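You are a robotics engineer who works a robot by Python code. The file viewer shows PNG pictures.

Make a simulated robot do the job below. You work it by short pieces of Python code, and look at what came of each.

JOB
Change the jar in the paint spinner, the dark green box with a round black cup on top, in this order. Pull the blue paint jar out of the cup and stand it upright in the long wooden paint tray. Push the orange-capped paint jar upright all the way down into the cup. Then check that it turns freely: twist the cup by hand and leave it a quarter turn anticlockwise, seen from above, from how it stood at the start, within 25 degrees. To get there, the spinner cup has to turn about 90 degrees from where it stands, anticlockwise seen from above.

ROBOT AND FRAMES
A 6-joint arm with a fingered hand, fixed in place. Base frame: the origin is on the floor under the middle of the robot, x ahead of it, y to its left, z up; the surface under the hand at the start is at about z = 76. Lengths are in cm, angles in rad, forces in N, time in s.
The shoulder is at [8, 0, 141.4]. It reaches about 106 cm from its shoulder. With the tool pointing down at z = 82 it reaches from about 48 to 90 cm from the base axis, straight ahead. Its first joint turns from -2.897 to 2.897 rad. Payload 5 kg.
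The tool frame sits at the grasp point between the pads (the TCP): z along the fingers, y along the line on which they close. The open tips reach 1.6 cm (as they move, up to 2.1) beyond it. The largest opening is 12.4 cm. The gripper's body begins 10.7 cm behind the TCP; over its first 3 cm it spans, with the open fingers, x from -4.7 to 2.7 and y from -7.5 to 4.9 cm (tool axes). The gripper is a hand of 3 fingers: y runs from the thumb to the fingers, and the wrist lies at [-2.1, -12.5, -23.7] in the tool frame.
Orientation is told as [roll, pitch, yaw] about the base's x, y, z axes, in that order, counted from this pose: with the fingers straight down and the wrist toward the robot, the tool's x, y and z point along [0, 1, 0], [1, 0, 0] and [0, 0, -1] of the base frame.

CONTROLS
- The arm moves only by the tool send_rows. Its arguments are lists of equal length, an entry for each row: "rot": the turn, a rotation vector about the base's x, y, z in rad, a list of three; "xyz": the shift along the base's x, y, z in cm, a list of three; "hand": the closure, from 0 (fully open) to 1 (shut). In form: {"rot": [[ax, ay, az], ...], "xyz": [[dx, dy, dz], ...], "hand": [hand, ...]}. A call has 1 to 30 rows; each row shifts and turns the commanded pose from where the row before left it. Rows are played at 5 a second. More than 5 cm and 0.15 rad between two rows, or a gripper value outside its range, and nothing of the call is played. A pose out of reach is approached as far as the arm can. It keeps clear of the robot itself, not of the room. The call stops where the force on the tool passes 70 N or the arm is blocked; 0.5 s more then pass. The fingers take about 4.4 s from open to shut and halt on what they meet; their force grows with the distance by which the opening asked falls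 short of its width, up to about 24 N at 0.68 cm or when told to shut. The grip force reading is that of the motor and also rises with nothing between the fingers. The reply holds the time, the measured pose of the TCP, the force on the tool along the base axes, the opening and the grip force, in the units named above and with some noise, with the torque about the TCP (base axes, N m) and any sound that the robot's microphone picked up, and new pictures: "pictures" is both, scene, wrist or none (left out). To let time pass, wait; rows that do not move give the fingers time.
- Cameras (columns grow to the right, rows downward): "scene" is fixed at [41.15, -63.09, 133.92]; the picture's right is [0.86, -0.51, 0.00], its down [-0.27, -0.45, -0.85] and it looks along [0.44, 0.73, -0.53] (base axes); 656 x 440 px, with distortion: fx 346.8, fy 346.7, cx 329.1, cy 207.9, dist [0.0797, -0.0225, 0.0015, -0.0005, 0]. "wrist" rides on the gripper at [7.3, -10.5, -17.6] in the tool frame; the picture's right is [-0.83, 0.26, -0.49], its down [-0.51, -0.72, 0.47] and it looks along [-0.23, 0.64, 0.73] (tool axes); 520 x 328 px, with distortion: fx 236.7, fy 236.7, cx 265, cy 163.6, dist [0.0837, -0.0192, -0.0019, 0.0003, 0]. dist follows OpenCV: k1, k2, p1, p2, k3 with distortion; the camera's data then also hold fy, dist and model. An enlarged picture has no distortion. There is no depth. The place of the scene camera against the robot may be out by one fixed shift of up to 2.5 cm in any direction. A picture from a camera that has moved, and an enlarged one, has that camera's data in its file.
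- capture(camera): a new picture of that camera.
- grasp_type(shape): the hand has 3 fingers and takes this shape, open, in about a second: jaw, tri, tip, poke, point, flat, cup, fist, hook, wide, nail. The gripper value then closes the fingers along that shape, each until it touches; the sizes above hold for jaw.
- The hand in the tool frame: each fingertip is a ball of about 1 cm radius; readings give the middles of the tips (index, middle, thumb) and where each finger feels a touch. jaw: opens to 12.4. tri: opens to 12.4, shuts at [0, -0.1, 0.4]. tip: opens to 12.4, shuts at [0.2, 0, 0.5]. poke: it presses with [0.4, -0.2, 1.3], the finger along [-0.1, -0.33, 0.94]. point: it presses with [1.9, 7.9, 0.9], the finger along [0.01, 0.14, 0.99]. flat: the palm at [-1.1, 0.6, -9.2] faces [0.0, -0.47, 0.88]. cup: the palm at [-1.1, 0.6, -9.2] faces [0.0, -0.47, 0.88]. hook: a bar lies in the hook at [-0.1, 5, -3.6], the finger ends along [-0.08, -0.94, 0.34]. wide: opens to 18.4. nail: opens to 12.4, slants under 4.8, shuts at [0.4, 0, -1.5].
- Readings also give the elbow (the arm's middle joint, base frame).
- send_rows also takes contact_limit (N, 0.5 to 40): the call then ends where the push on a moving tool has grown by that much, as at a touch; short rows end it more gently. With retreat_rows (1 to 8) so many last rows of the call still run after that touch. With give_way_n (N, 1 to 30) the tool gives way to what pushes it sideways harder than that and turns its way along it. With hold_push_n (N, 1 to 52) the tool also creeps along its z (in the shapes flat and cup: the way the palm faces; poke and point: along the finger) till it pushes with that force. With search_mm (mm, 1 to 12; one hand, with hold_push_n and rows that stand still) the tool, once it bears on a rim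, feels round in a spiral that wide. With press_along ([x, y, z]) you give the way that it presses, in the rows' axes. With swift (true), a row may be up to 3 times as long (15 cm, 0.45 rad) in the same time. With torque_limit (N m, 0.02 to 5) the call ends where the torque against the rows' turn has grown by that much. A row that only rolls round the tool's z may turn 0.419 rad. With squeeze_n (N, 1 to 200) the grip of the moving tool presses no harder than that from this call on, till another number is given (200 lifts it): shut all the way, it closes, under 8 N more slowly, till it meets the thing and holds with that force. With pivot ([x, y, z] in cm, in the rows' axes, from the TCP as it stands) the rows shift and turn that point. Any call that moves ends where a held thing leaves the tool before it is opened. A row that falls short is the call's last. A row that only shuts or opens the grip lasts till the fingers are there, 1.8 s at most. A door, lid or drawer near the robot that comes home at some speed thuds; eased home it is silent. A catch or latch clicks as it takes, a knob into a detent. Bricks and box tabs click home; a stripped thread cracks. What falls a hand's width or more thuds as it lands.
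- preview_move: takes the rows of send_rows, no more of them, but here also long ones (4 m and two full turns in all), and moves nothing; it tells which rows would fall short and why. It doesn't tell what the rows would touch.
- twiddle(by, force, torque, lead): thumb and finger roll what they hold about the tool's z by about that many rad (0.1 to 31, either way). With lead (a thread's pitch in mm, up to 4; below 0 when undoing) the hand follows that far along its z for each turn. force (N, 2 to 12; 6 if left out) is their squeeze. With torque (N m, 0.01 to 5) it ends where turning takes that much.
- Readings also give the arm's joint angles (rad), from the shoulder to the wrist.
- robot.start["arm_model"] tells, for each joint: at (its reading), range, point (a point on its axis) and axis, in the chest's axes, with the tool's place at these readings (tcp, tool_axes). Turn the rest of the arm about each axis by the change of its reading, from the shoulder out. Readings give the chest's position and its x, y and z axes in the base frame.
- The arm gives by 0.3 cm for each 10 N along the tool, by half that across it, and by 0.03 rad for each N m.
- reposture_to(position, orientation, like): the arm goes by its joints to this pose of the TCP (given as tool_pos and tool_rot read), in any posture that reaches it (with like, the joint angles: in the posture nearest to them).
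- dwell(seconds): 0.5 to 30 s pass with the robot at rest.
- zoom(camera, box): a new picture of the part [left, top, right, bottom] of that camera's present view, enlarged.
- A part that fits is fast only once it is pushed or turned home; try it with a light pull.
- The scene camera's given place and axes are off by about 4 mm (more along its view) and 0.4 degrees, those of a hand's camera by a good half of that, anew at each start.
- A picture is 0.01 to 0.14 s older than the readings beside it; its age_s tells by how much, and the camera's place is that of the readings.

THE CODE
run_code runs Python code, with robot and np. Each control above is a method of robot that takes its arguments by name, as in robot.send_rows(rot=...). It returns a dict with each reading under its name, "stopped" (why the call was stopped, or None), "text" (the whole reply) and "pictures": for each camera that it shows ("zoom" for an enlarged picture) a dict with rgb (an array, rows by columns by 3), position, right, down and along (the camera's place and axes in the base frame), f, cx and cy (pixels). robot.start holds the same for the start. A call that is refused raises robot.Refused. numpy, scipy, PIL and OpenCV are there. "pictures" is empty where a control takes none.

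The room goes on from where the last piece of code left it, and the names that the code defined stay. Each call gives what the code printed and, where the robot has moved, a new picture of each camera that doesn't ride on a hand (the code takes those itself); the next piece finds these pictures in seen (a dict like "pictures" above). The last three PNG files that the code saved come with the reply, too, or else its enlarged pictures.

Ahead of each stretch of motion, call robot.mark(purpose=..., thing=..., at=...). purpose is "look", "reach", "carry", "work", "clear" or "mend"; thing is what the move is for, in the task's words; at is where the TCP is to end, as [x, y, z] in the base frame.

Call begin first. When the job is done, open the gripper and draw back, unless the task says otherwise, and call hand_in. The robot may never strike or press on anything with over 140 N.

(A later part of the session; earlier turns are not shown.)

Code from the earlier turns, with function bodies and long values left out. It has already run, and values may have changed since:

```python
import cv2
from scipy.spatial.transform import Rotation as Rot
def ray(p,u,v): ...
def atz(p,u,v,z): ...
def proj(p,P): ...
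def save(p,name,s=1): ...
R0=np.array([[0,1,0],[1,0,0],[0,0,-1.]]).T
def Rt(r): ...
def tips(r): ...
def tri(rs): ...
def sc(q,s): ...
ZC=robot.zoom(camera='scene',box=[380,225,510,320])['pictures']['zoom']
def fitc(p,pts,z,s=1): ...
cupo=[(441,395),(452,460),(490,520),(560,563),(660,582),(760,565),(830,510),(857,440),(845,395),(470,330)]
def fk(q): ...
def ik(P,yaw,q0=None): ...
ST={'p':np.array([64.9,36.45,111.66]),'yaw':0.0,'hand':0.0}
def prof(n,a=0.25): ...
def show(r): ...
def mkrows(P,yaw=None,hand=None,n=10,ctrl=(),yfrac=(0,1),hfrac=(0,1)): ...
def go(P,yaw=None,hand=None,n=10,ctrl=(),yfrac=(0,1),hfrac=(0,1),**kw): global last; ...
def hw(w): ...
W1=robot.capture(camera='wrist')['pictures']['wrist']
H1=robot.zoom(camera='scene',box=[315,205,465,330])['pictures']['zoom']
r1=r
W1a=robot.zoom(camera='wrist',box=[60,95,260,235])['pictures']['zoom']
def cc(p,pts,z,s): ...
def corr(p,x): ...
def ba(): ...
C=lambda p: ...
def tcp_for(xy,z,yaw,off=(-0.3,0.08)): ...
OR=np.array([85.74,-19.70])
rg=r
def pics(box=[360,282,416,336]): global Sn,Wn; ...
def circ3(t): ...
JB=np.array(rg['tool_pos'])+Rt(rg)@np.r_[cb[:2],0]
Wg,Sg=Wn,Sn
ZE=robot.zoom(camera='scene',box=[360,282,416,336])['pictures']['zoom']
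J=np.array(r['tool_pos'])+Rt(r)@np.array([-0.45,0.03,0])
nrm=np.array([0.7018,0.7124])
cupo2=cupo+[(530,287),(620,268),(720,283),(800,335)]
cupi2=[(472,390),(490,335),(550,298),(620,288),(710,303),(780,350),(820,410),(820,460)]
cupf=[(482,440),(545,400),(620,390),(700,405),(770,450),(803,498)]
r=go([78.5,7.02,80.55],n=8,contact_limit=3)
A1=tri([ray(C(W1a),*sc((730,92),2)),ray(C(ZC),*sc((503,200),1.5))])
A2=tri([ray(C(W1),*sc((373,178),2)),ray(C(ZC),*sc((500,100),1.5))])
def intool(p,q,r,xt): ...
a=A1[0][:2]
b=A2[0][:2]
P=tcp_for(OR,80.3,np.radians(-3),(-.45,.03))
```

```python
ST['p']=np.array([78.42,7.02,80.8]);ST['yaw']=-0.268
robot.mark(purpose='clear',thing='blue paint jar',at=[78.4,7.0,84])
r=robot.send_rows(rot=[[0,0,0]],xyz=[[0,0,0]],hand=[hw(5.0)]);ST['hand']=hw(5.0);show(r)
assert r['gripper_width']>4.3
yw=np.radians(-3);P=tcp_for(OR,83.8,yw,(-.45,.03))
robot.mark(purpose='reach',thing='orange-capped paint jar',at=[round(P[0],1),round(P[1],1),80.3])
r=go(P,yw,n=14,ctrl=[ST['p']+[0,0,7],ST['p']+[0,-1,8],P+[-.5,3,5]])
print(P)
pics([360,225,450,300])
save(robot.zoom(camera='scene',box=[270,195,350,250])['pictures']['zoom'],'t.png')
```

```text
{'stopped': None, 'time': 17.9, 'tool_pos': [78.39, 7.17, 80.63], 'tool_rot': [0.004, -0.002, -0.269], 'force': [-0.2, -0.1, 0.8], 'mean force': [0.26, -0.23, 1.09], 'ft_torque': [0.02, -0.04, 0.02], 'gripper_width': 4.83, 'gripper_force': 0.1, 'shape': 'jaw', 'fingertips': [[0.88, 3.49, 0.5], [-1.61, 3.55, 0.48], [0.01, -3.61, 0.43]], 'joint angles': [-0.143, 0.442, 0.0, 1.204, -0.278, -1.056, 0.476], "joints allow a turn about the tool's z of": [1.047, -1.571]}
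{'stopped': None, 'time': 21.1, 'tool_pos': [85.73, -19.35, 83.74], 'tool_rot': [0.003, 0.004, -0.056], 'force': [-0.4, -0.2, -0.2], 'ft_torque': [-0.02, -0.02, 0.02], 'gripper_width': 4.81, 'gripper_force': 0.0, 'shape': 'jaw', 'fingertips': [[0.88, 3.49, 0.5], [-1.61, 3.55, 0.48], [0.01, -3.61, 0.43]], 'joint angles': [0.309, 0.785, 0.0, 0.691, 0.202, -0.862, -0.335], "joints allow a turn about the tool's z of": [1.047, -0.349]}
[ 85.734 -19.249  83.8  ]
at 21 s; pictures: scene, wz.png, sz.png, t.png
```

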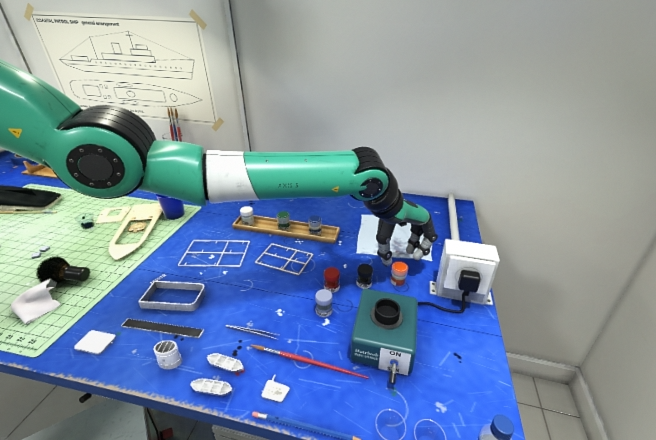

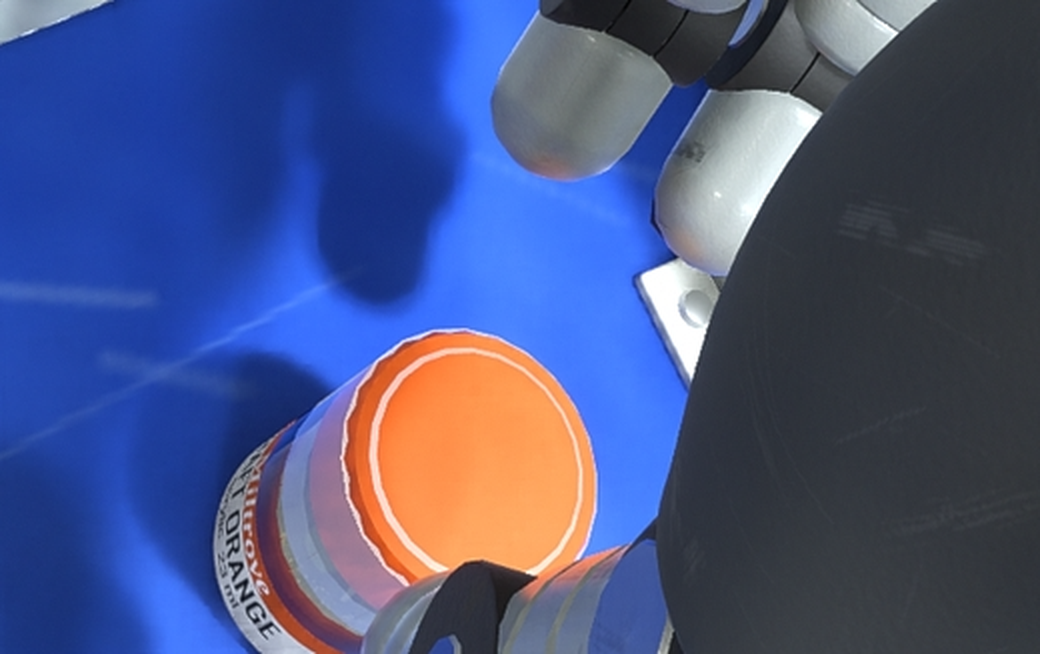

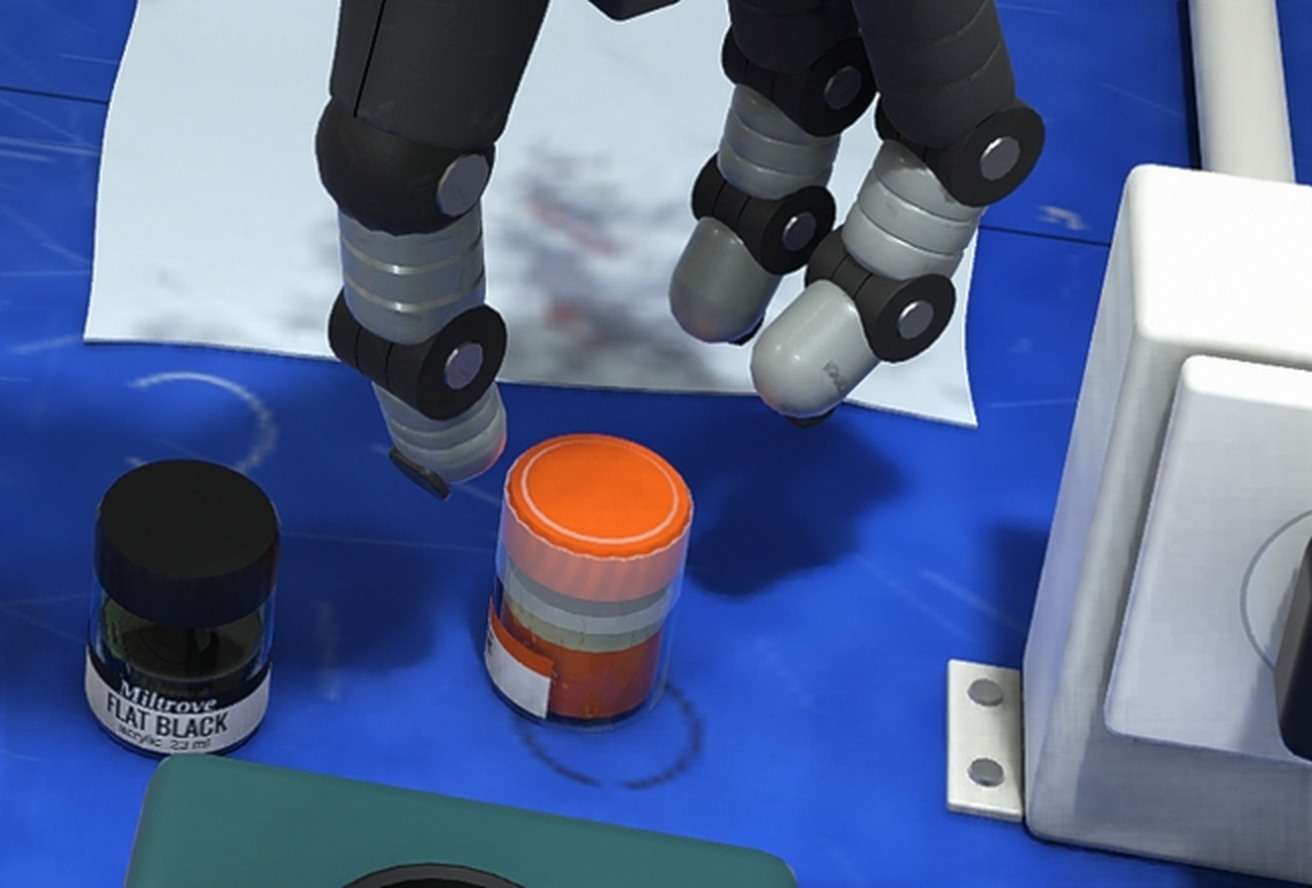

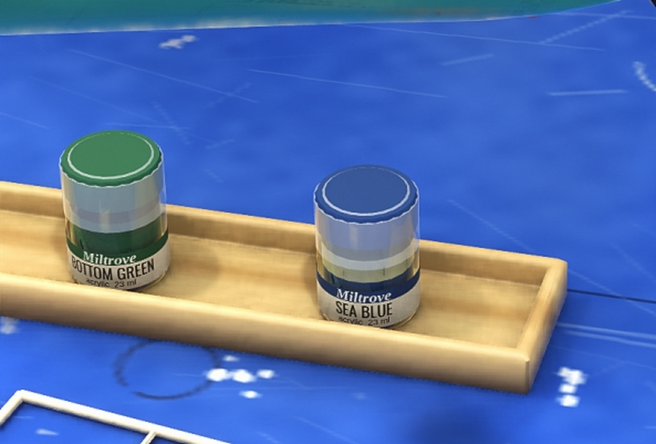

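```python
f=fitc(C(Wn),[(374,440),(385,505),(420,553),(575,530),(582,470),(555,402),(510,361),(455,351),(398,380)],80.83,2);print(f)
fb=fitc(C(Wg),[(520,350),(530,410),(570,467),(535,295),(575,260),(620,252),(690,287)],88.04,2);print('blue in grip',fb,JB)
assert np.linalg.norm(f[0][:2]-OR)<.4
O2=(f[0][:2]-(fb[0][:2]-JB[:2])+OR)/2
P=tcp_for(O2,80.3,ST['yaw'],(-.42,.03));print(P)
ST['p']=np.array([85.73,-19.31,83.76])
r=go(P,n=5)
if not r['stopped'] and np.linalg.norm(np.array(r['tool_pos'])-P)<.35:
    r=robot.send_rows(rot=[[0,0,0]]*2,xyz=[[0,0,0]]*2,hand=[1]*2,squeeze_n=20);ST['hand']=1;show(r)
ro=r
pics([365,240,435,295])
```

```text
(array([ 85.68 , -19.688,   1.444]), np.float64(0.022))
blue in grip (array([ 72.746, -30.358,   1.419]), np.float64(0.016)) [ 72.854 -30.314  87.53 ]
[ 85.756 -19.251  80.3  ]
{'stopped': None, 'time': 22.4, 'tool_pos': [85.8, -19.18, 80.23], 'tool_rot': [0.003, 0.002, -0.056], 'force': [0.2, -0.2, -0.3], 'ft_torque': [-0.02, -0.02, 0.04], 'gripper_width': 4.81, 'gripper_force': 0.1, 'shape': 'jaw', 'fingertips': [[0.88, 3.49, 0.5], [-1.61, 3.55, 0.48], [0.01, -3.61, 0.43]], 'joint angles': [0.307, 0.846, 0.0, 0.48, 0.234, -0.712, -0.379], "joints allow a turn about the tool's z of": [0.698, 0.0]}
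{'stopped': None, 'time': 24.0, 'tool_pos': [85.78, -19.19, 80.19], 'tool_rot': [0.001, 0.002, -0.056], 'force': [0.1, -0.1, 0.6], 'mean force': [-0.05, 0.17, 0.12], 'ft_torque': [0.02, -0.02, -0.01], 'gripper_width': 2.52, 'gripper_force': 13.9, 'shape': 'jaw', 'fingertips': [[0.77, 1.96, 0.52], [-1.52, 2.19, 0.53], [0.09, -2.36, 0.31]], 'touch': [[0.44, 1.4, 0.54], [-1.21, 1.62, 0.52], [-0.22, -1.68, 0.27]], 'joint angles': [0.307, 0.845, 0.0, 0.48, 0.234, -0.71, -0.379], "joints allow a turn about the tool's z of": [0.698, 0.0]}
at 24 s; pictures: scene, wz.png, sz.png
```

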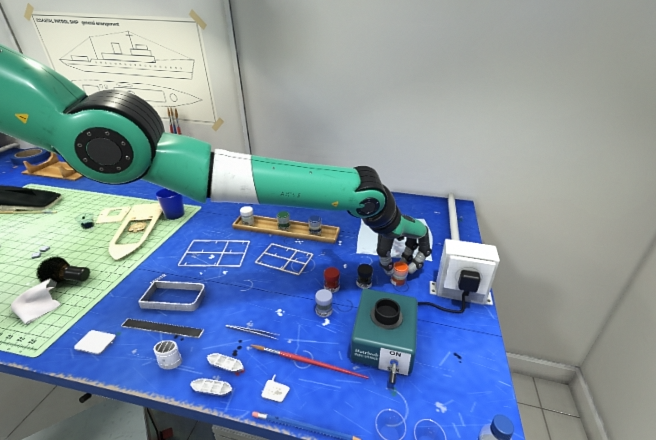

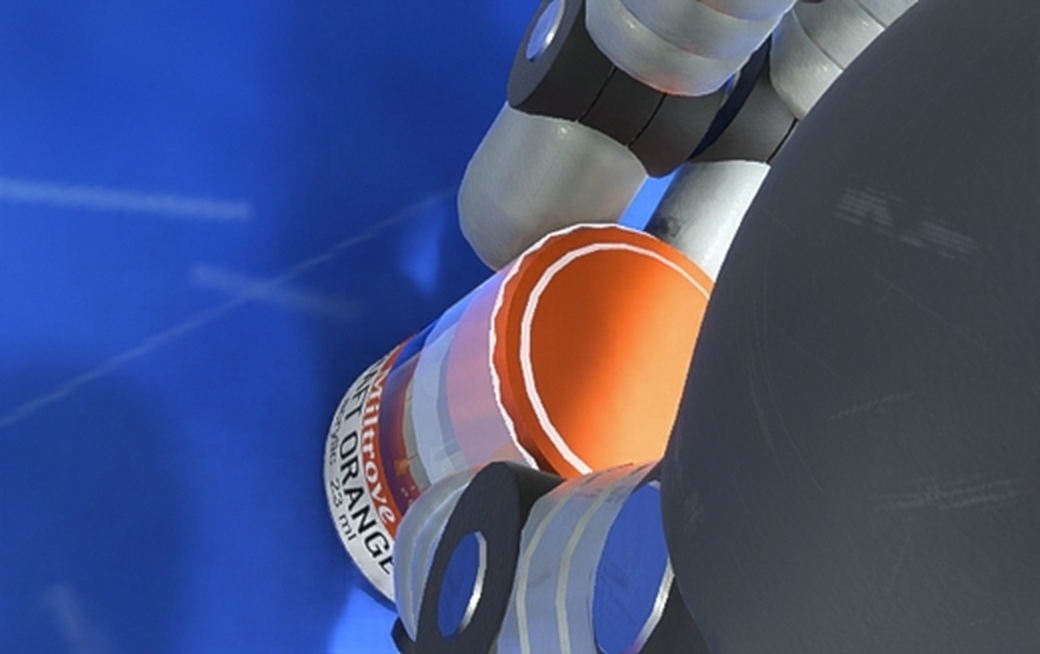

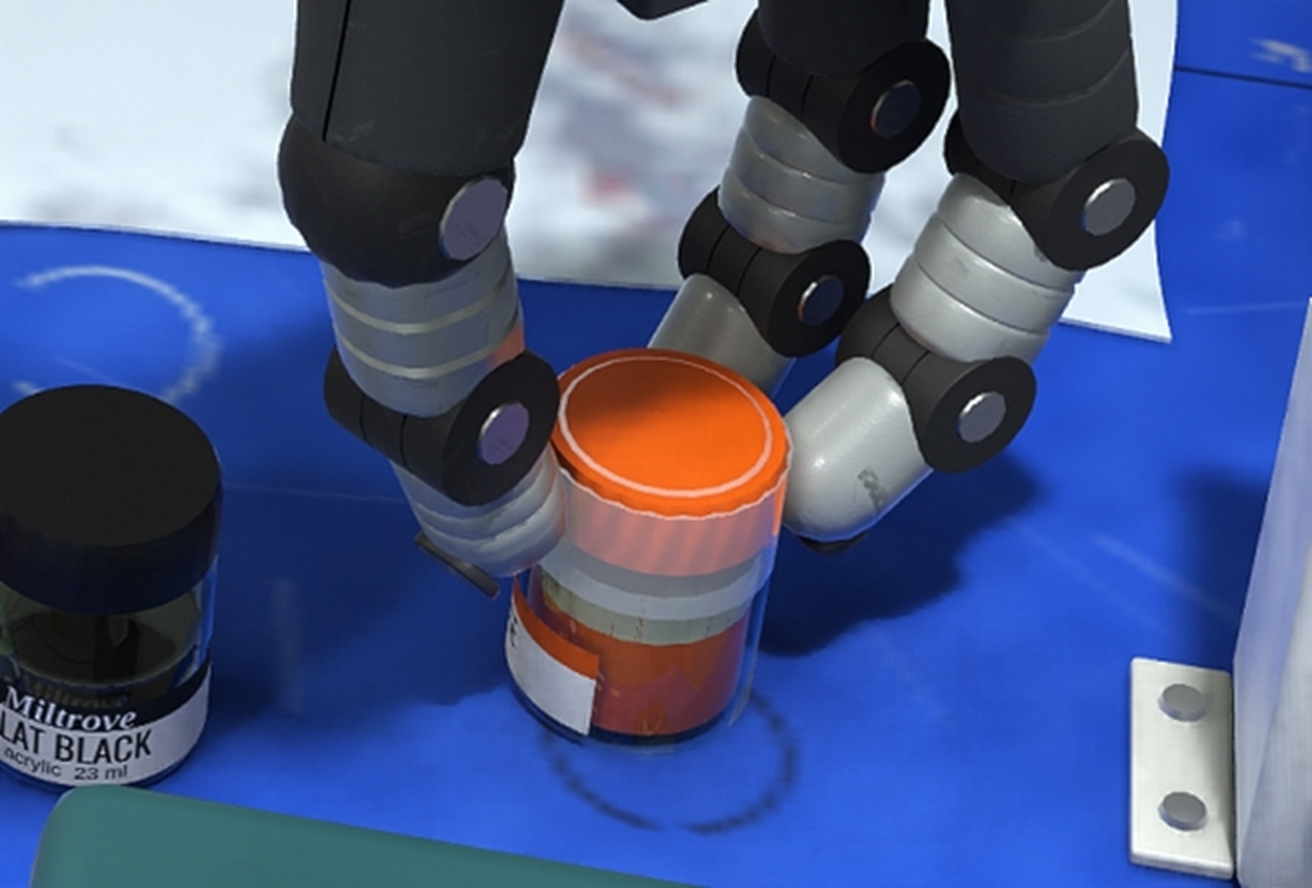

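```python
Wo,So=Wn,Sn
print(circ3(ro['touch']))
fo=fitc(C(Wo),[(525,345),(535,405),(577,464),(540,290),(578,256),(622,247),(692,281)],80.83,2)
jo=Rt(ro).T@(np.r_[fo[0][:2],80.83]-ro['tool_pos']);jb=Rt(rg).T@(np.r_[fb[0][:2],88.04]-rg['tool_pos']);print(fo,jo,jb)
CUP=np.array([72.92,-30.35]);OFF=(-0.48,0.03)
yw=np.radians(-70);P=tcp_for(CUP,90.0,yw,OFF)
ST['p']=np.array([85.79,-19.19,80.21]);ST['yaw']=-0.056
args=dict(P=P,yaw=yw,n=22,ctrl=[ST['p']+[-.3,.3,11],ST['p']+[-3,-1.5,14],P+[1,1,4]],yfrac=(.25,.97))
rows,_=mkrows(**args)
print(np.c_[ST['p']+np.cumsum(rows['xyz'],0),np.degrees(ST['yaw']+np.cumsum(rows['rot'],0)[:,2])])
print(np.abs(rows['rot']).max(),robot.preview_move(**rows)['text'])
```

```text
[-0.585  0.009  1.728]
(array([ 85.804, -19.792,   1.426]), np.float64(0.015)) [-0.599  0.056 -0.641] [-0.536 -0.046 -0.509]
[[ 85.784 -19.185  80.416  -3.209]
 [ 85.762 -19.172  81.018  -3.209]
 [ 85.714 -19.163  81.966  -3.209]
 [ 85.62  -19.176  83.182  -3.209]
 [ 85.459 -19.236  84.562  -3.209]
 [ 85.21  -19.369  85.984  -3.209]
 [ 84.853 -19.598  87.37   -5.816]
 [ 84.361 -19.954  88.685 -10.962]
 [ 83.714 -20.461  89.876 -16.108]
 [ 82.917 -21.124  90.887 -21.254]
 [ 82.001 -21.919  91.678 -26.4  ]
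 [ 81.008 -22.807  92.246 -31.546]
 [ 79.975 -23.755  92.611 -36.692]
 [ 78.926 -24.736  92.798 -41.838]
 [ 77.875 -25.734  92.825 -46.984]
 [ 76.835 -26.735  92.698 -52.13 ]
 [ 75.817 -27.725  92.409 -57.276]
 [ 74.882 -28.645  91.95  -62.214]
 [ 74.13  -29.39   91.348 -66.543]
 [ 73.641 -29.877  90.7   -69.913]
 [ 73.416 -30.103  90.191 -70.   ]
 [ 73.361 -30.158  90.    -70.   ]]
0.08981524210398262 every row is in reach
fingertips at the last pose, as now bent (base frame): [[74.7, -31.8, 89.5], [72.5, -32.8, 89.5], [72.5, -28.0, 89.7]]
at 24 s; pictures: scene
```

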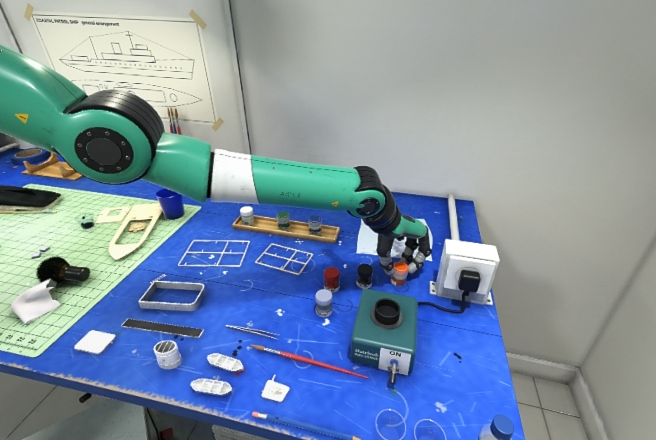

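```python
OFF=(-0.53,0.06);P=tcp_for(CUP,90.0,yw,OFF);args['P']=P;args['n']=18
robot.mark(purpose='carry',thing='orange-capped paint jar',at=P.round(2).tolist())
r=go(**args);rh=r;print(P)
pics([352,268,424,338]);Wh,Sh=Wn,Sn
def gam(p,g=.6): return (255*(p['rgb']/255.)**g).astype(np.uint8)
save(gam(Wn),'wz.png',2);save(gam(Sn),'sz.png',2)
```

```text
{'stopped': None, 'time': 27.9, 'tool_pos': [73.24, -30.04, 89.9], 'tool_rot': [0.0, 0.001, -1.22], 'force': [-0.5, -0.2, -0.5], 'ft_torque': [0.02, 0.01, 0.02], 'gripper_width': 2.42, 'gripper_force': 20.1, 'shape': 'jaw', 'fingertips': [[0.88, 1.85, 0.53], [-1.5, 2.22, 0.49], [0.09, -2.36, 0.31]], 'touch': [[0.36, 1.41, 0.57], [-1.28, 1.61, 0.53], [-0.27, -1.67, 0.3]], 'joint angles': [0.314, 0.562, 0.0, 1.262, -0.499, -1.412, 0.881], "joints allow a turn about the tool's z of": [0.873, -2.094]}
[ 73.398 -30.112  90.   ]
at 28 s; pictures: scene, wz.png, sz.png
```

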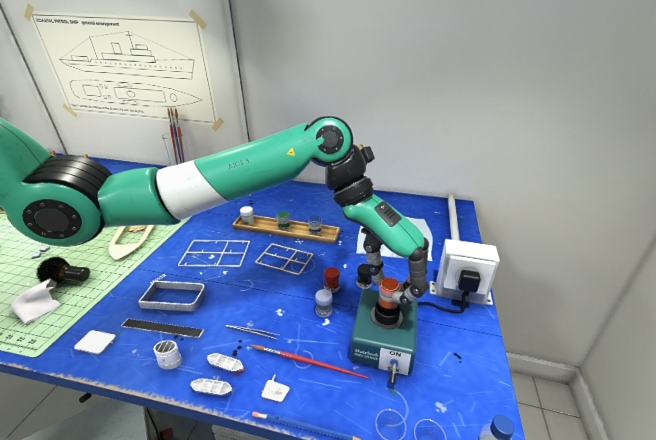

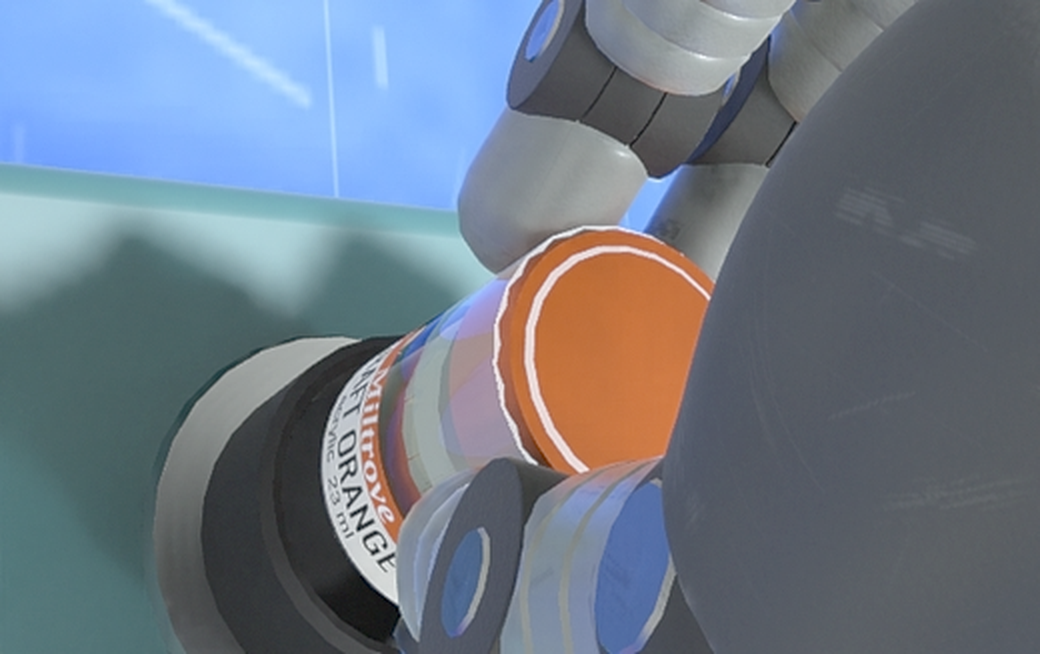

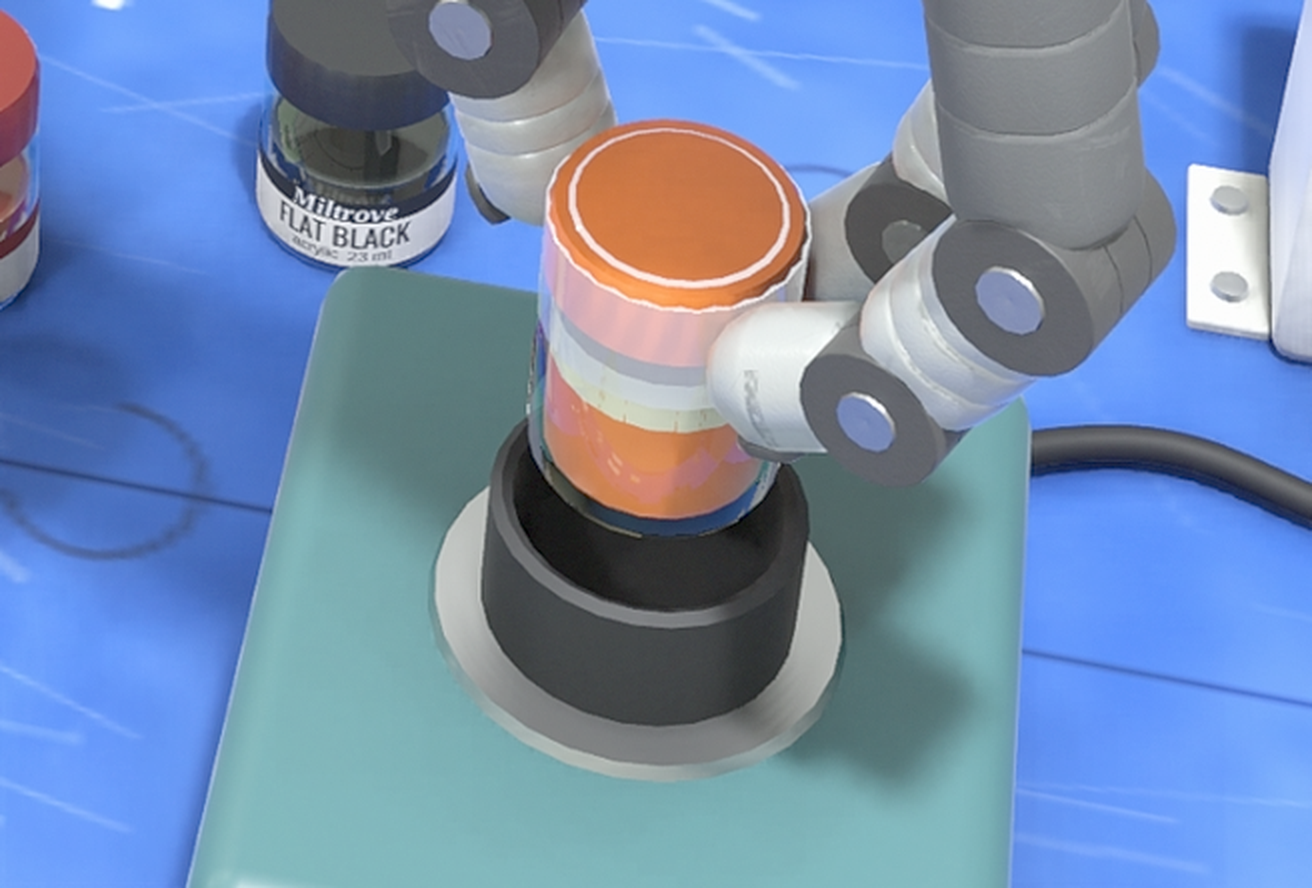

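```python
sr=[(572,190),(585,235),(630,272),(690,284),(755,264),(787,215),(770,170),(720,138),(665,130),(605,147)]
sb=[(528,415),(540,465),(580,512),(650,537),(715,529),(760,500),(778,470)]
wr=[(529,345),(539,405),(580,465),(543,292),(581,257),(625,249),(695,283)]
wc=[(261,480),(268,555),(305,625),(275,415),(310,372),(355,345)]
wring=[(157,520),(165,600),(178,440),(215,385),(265,348),(320,337)]
for z in (90.4,90.54,90.7): print(z,fitc(C(Sh),sr,z,2),fitc(C(Wh),wr,z,2),'base',fitc(C(Sh),sb,z-4.68,2))
print('cup wrist',fitc(C(Wh),wc,84.85,2),fitc(C(Wh),wring,82.8,2))
def ov(p,circs,name):
    im=cv2.resize(gam(p),None,fx=2,fy=2,interpolation=cv2.INTER_CUBIC)
    for (x,y,z,rad,col) in circs:
        a=np.linspace(0,2*np.pi,60);q=proj(C(p),np.c_[x+rad*np.cos(a),y+rad*np.sin(a),z+0*a])
        for u in q: cv2.circle(im,(int(round(u[0]*2+.5)),int(round(u[1]*2+.5))),1,col,-1)
    save(im,name)
J=np.array(rh['tool_pos'])+Rt(rh)@np.array([-.6,.05,0]);print(J)
cs=[(72.95,-30.35,84.85,2.25,(255,255,0)),(72.95,-30.35,82.8,2.88,(255,0,0)),(J[0],J[1],85.86,1.7,(0,255,0)),(J[0],J[1],90.54,1.44,(0,0,255))]
ov(Wh,cs,'wz.png');ov(Sh,cs,'sz.png')
```

```text
90.4 (array([ 73.081, -30.143,   1.466]), np.float64(0.065)) (array([ 72.868, -30.534,   1.433]), np.float64(0.009)) base (array([ 73.208, -30.044,   1.755]), np.float64(0.047))
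90.54 (array([ 72.977, -30.25 ,   1.461]), np.float64(0.065)) (array([ 72.9  , -30.431,   1.421]), np.float64(0.009)) base (array([ 73.114, -30.141,   1.75 ]), np.float64(0.046))
90.7 (array([ 72.858, -30.372,   1.455]), np.float64(0.064)) (array([ 72.935, -30.314,   1.408]), np.float64(0.009)) base (array([ 73.007, -30.252,   1.744]), np.float64(0.046))
cup wrist (array([ 72.84 , -30.508,   2.306]), np.float64(0.026)) (array([ 72.877, -30.576,   2.954]), np.float64(0.031))
[ 72.694 -30.293  89.9  ]
at 28 s; pictures: wz.png, sz.png
```

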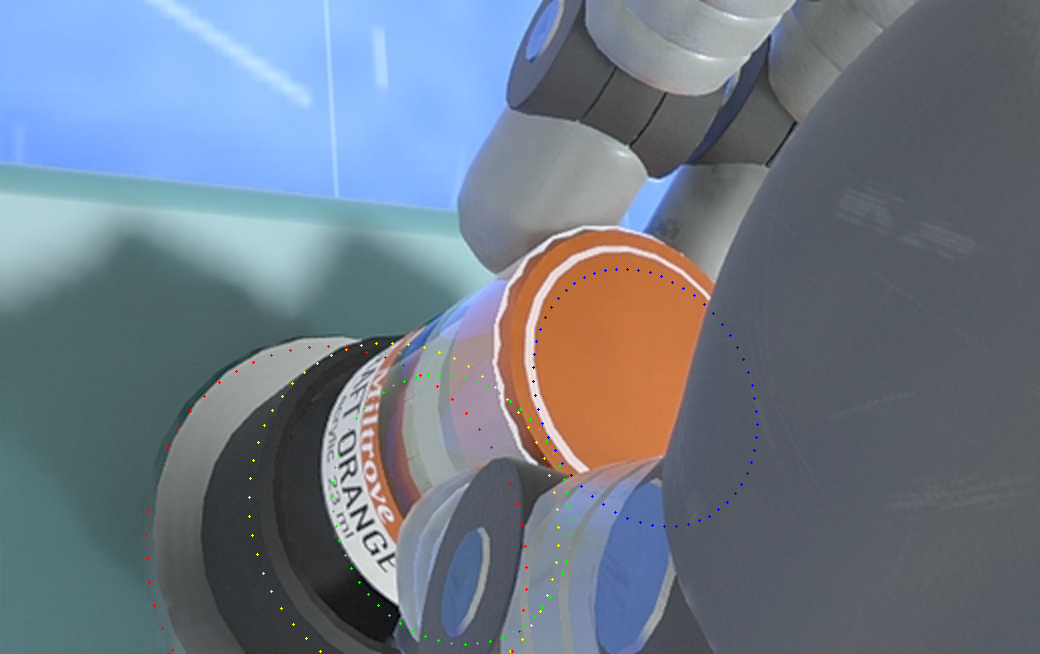

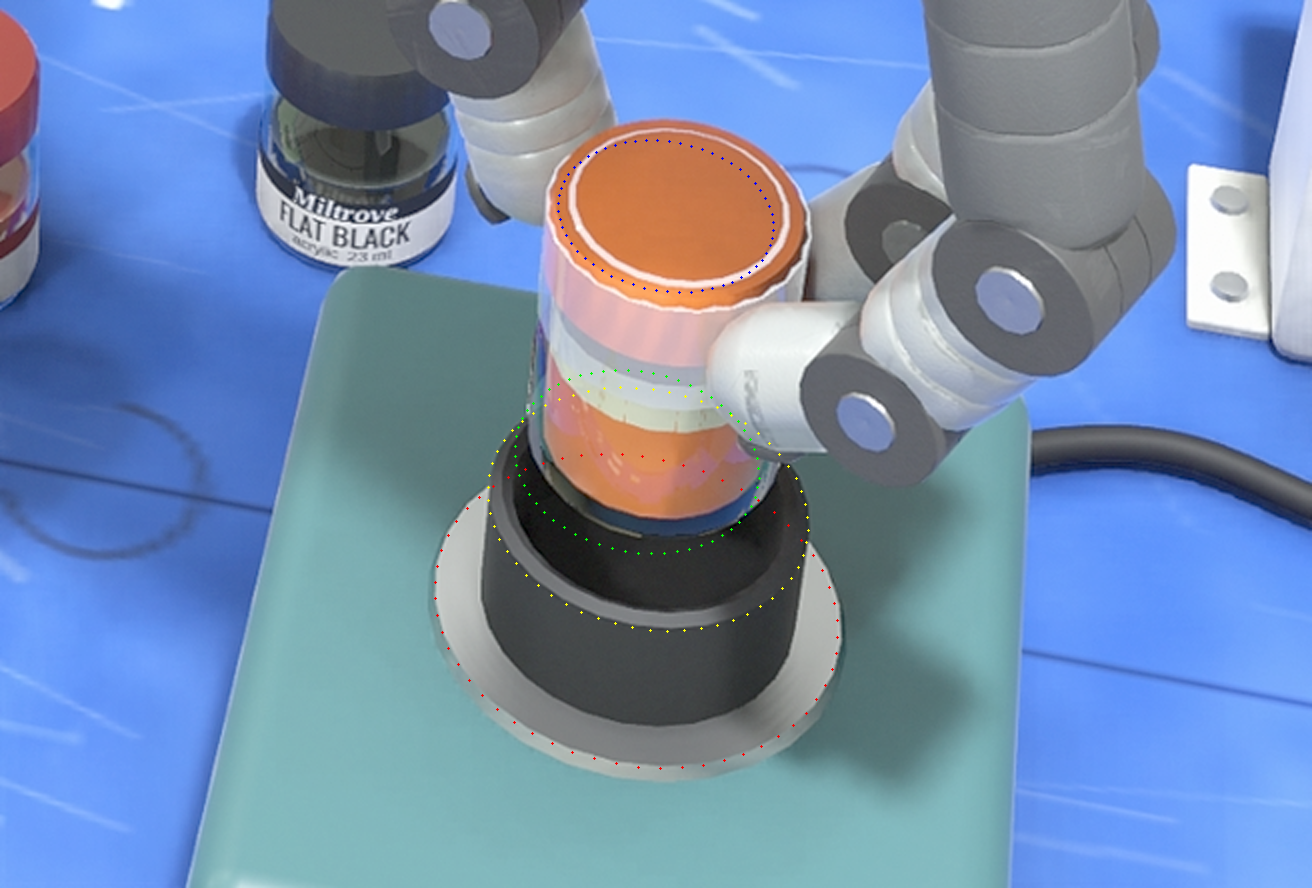

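```python
ST['p']=np.array([73.38,-30.08,89.97]);ST['yaw']=-1.22
robot.mark(purpose='work',thing='orange-capped paint jar',at=[73.3,-30.2,87.3])
r=go([73.33,-30.17,86.8],n=10,ctrl=[[73.33,-30.17,89.6],[73.33,-30.17,89]],contact_limit=12);ri=r
pics();Wi,Si=Wn,Sn
save(gam(Wn),'wz.png',2);save(gam(Sn),'sz.png',2)
```

```text
{'stopped': "stopped in row 10: the force on the tool changed by as much as was asked; the commanded pose now lies on the row's line, as far along as the tool got", 'time': 30.7, 'tool_pos': [73.5, -30.33, 87.39], 'tool_rot': [0.001, -0.002, -1.218], 'force': [-0.6, 0.3, 1.6], 'ft_torque': [0.0, 0.03, -0.02], 'gripper_width': 2.45, 'gripper_force': 20.0, 'shape': 'jaw', 'fingertips': [[0.88, 1.94, 0.45], [-1.61, 2.33, 0.42], [0.16, -2.41, 0.3]], 'touch': [[0.51, 1.26, 0.53], [-1.33, 1.49, 0.48], [-0.16, -1.74, 0.28]], 'joint angles': [0.316, 0.555, 0.0, 1.204, -0.506, -1.351, 0.915], "joints allow a turn about the tool's z of": [0.873, -2.094], 'stopped in row 10': "the force on the tool changed by as much as was asked; the commanded pose now lies on the row's line, as far along as the tool got"}
at 31 s; pictures: scene, wz.png, sz.png
```

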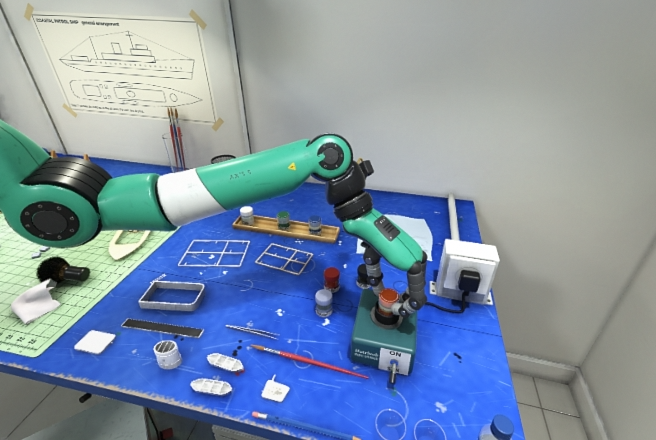

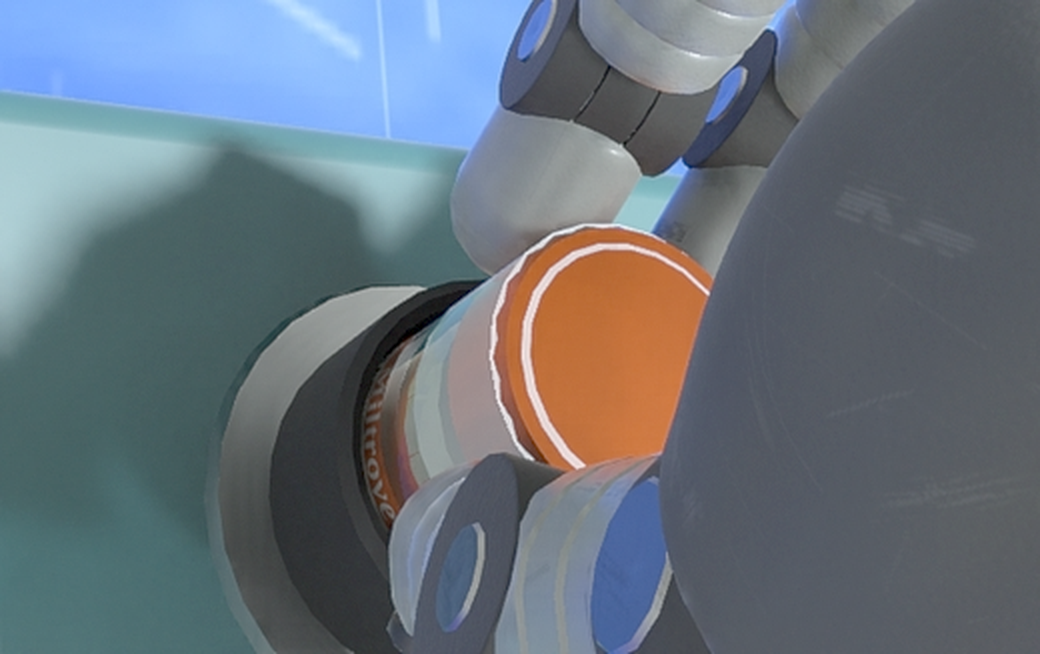

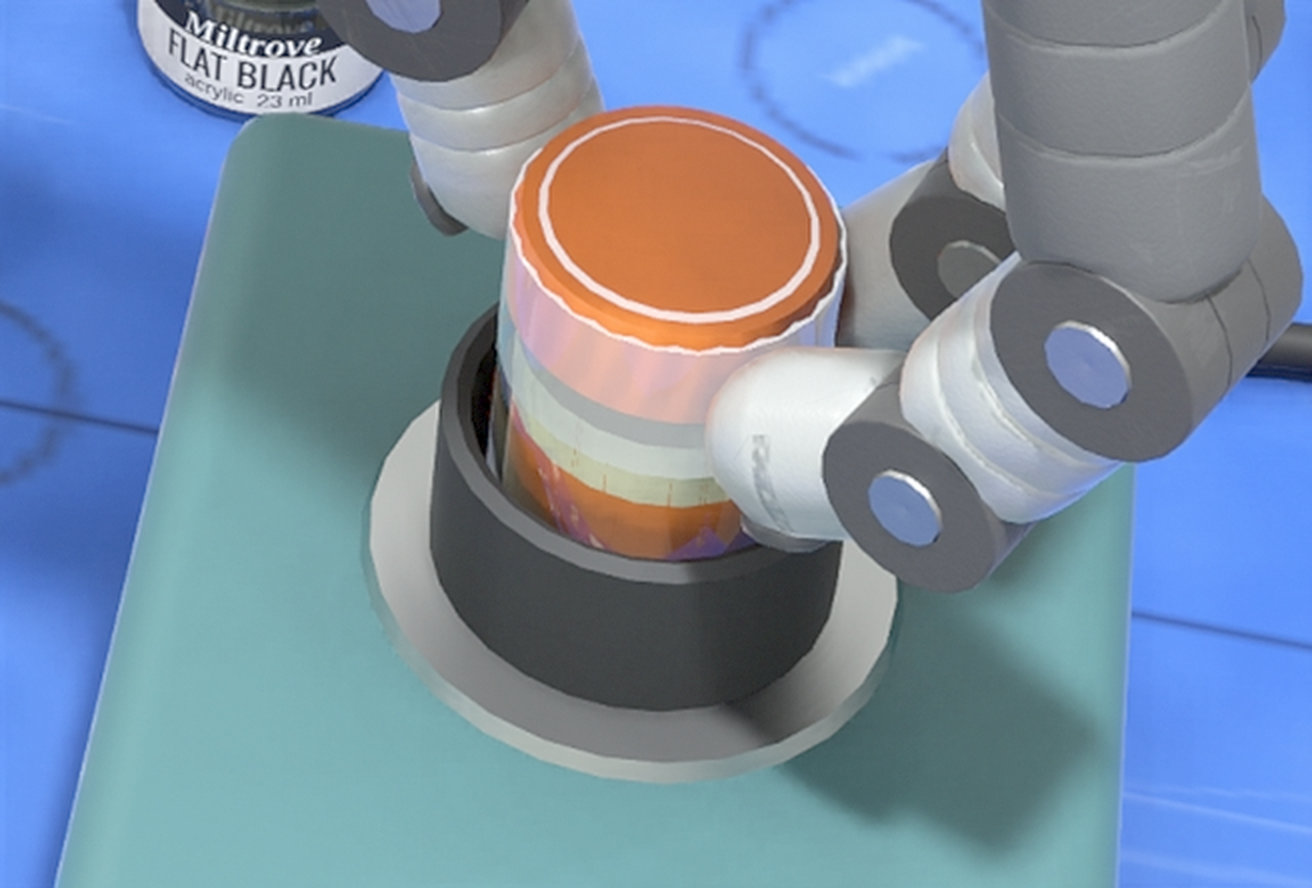

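```python
ST['p']=np.array([73.38,-30.22,87.38]);ST['yaw']=-1.22
P=np.array([73.23,-30.19,84.62])
robot.mark(purpose='reach',thing='spinner cup',at=P.tolist())
r=robot.send_rows(rot=[[0,0,0]],xyz=[[0,0,0]],hand=[hw(5.6)]);ST['hand']=hw(5.6);show(r)
assert r['gripper_width']>5.0
r=go(P,n=6,contact_limit=4)
Sa=robot.zoom(camera='scene',box=[360,282,416,336])['pictures']['zoom'];save(gam(Sa),'sa.png',2)
if not r['stopped'] and np.linalg.norm(np.array(r['tool_pos'])-P)<.35:
    r=robot.send_rows(rot=[[0,0,0]]*2,xyz=[[0,0,0]]*2,hand=[1]*2,squeeze_n=14);ST['hand']=1;show(r)
rc=r
pics();Wc,Sc=Wn,Sn
save(gam(Wn),'wz.png',2);save(gam(Sn),'sz.png',2)
```

```text
{'stopped': None, 'time': 32.2, 'tool_pos': [73.32, -30.27, 87.32], 'tool_rot': [0.001, -0.002, -1.218], 'force': [-0.8, 0.8, 0.4], 'mean force': [0.26, 0.08, 0.95], 'ft_torque': [-0.01, -0.01, 0.0], 'gripper_width': 5.53, 'gripper_force': 0.2, 'shape': 'jaw', 'fingertips': [[0.79, 3.8, 0.48], [-1.44, 3.8, 0.48], [0.11, -3.95, 0.33]], 'joint angles': [0.314, 0.552, 0.0, 1.206, -0.506, -1.351, 0.915], "joints allow a turn about the tool's z of": [0.873, -2.094]}
{'stopped': None, 'time': 34.0, 'tool_pos': [73.19, -30.25, 84.4], 'tool_rot': [0.001, 0.0, -1.218], 'force': [-0.4, -0.1, 0.7], 'ft_torque': [-0.03, 0.01, 0.0], 'gripper_width': 5.53, 'gripper_force': 0.1, 'shape': 'jaw', 'fingertips': [[0.79, 3.8, 0.48], [-1.44, 3.8, 0.48], [0.11, -3.95, 0.33]], 'joint angles': [0.316, 0.545, 0.0, 1.141, -0.515, -1.286, 0.949], "joints allow a turn about the tool's z of": [0.698, -1.92]}
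{'stopped': None, 'time': 35.6, 'tool_pos': [73.21, -30.26, 84.41], 'tool_rot': [0.001, -0.002, -1.218], 'force': [0.3, 0.8, 0.1], 'mean force': [0.27, -0.31, -0.08], 'ft_torque': [-0.02, -0.03, 0.0], 'gripper_width': 3.7, 'gripper_force': 10.0, 'shape': 'jaw', 'fingertips': [[0.83, 2.7, 0.48], [-1.67, 2.79, 0.42], [-0.04, -3.0, 0.31]], 'touch': [[0.58, 2.11, 0.49], [-1.41, 2.04, 0.51], [-0.21, -2.22, 0.26]], 'joint angles': [0.316, 0.545, 0.0, 1.141, -0.515, -1.286, 0.949], "joints allow a turn about the tool's z of": [0.698, -1.92]}
at 36 s; pictures: scene, sa.png, wz.png, sz.png
```

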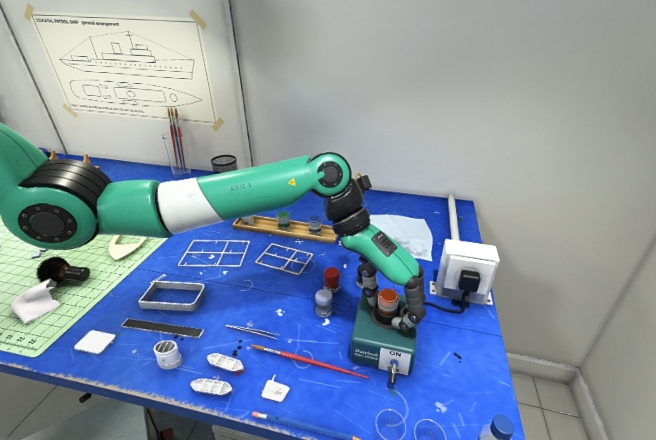

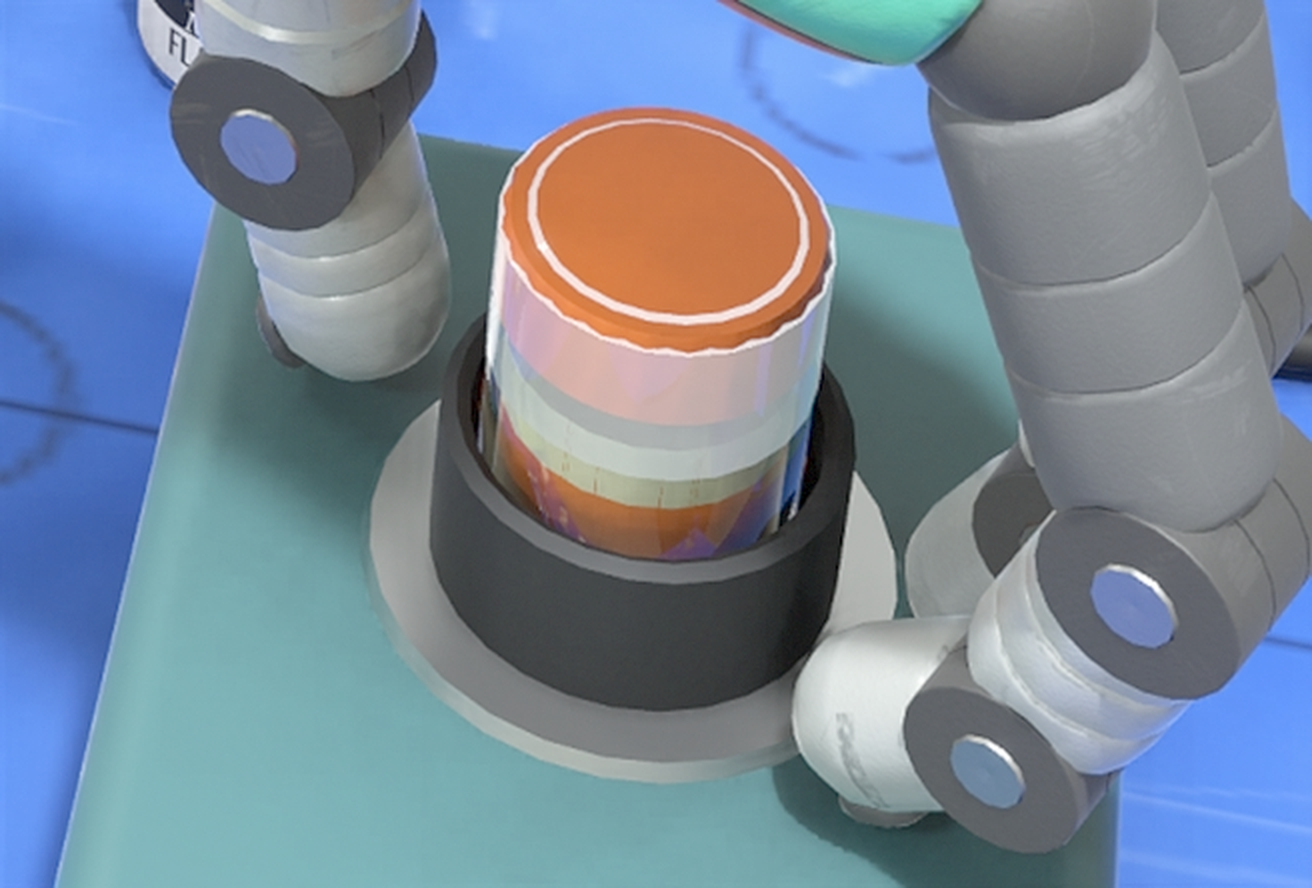

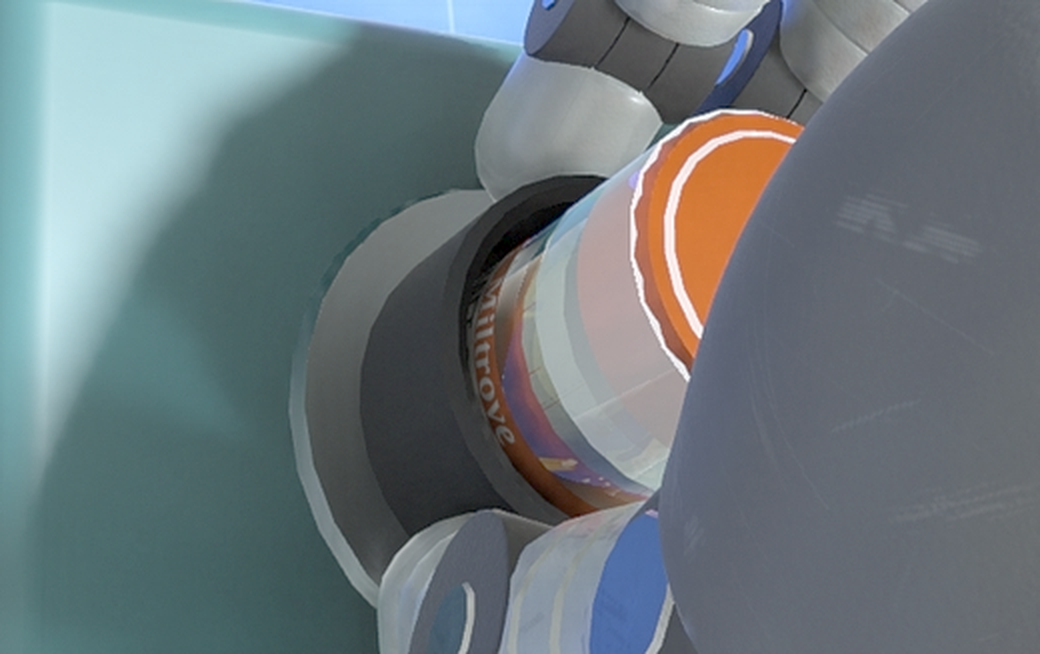

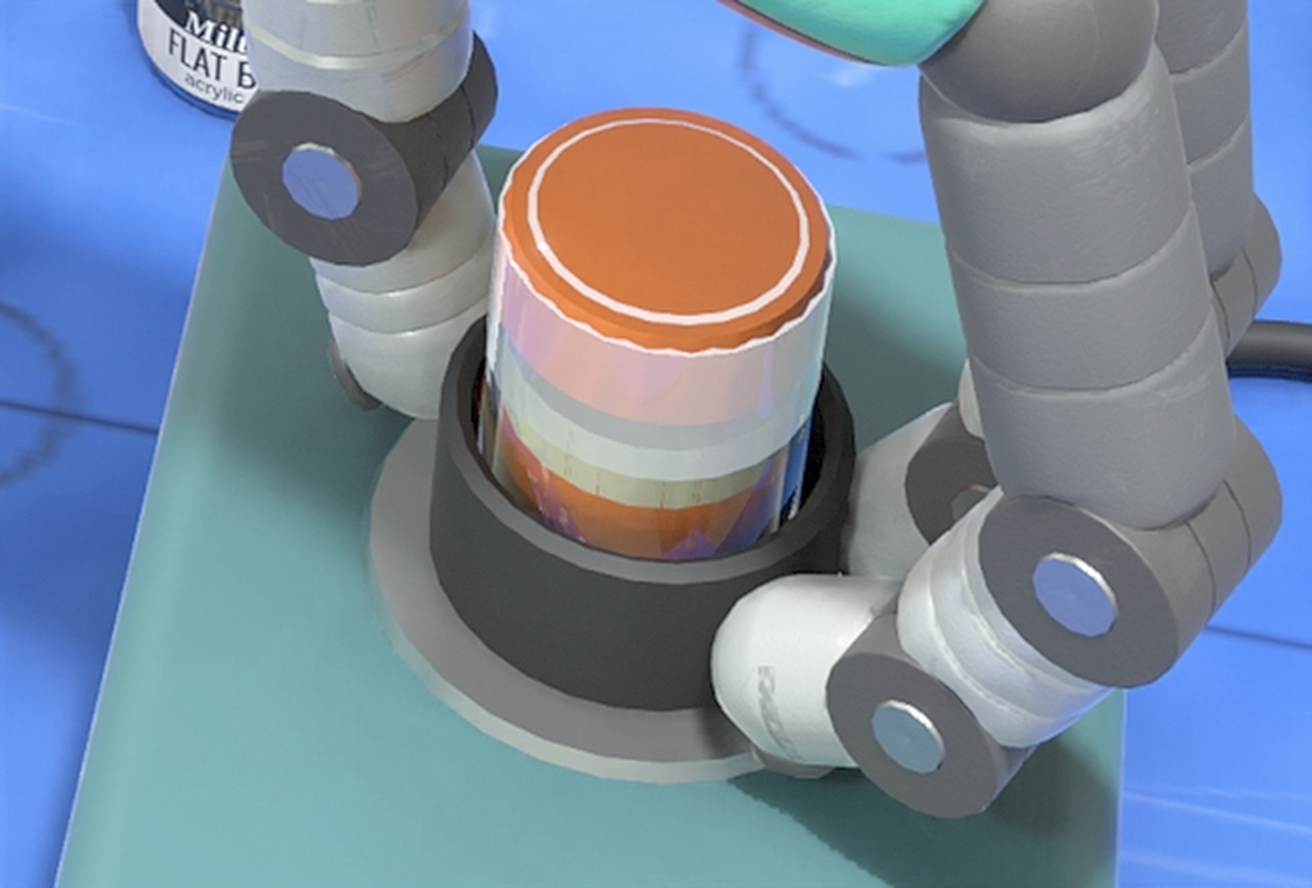

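```python
c1=circ3(rc['touch']);c2=circ3(rc['fingertips']);print(c1,c2)
pv=Rt(rc)@np.r_[(c1[:2]+c2[:2])/2,0];pv[2]=0;print(pv,pv+rc['tool_pos'])
n=18;da=np.diff(prof(n))*np.pi/2
rows=dict(rot=[[0,0,float(a)] for a in da],xyz=[[0,0,0]]*n,hand=[1]*n)
pre=robot.preview_move(**rows)['text'];print(pre)
assert 'every row is in reach' in pre
end=np.array(rc['tool_pos'])+pv-Rot.from_euler('z',np.pi/2).apply(pv)
robot.mark(purpose='work',thing='spinner cup',at=end.round(2).tolist())
r=robot.send_rows(**rows,pivot=pv.tolist(),torque_limit=0.6);show(r);rt=r
pics();Wt,St=Wn,Sn
save(gam(Wn),'wz.png',2);save(gam(Sn),'sz.png',2)
```

```text
[-0.343  0.041  2.265] [-0.519 -0.01   3.028]
[-0.399 -0.164  0.   ] [ 72.811 -30.424  84.41 ]
every row is in reach
fingertips at the last pose, as now bent (base frame): [[75.4, -28.4, 84.0], [76.3, -30.7, 84.0], [70.3, -31.2, 84.2]]
{'stopped': None, 'time': 39.5, 'tool_pos': [72.67, -30.05, 84.42], 'tool_rot': [-0.003, -0.004, 0.352], 'force': [-0.9, -4.0, 0.4], 'ft_torque': [-0.02, 0.05, -0.04], 'gripper_width': 3.7, 'gripper_force': 14.0, 'shape': 'jaw', 'fingertips': [[0.78, 2.68, 0.51], [-1.6, 2.72, 0.54], [-0.04, -3.0, 0.31]], 'touch': [[0.54, 2.03, 0.54], [-1.27, 1.97, 0.48], [-0.2, -2.15, 0.38]], 'joint angles': [0.593, 0.632, 0.0, 0.991, 0.539, -1.251, -1.025], "joints allow a turn about the tool's z of": [2.443, -0.524]}
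at 39 s; pictures: scene, wz.png, sz.png
```

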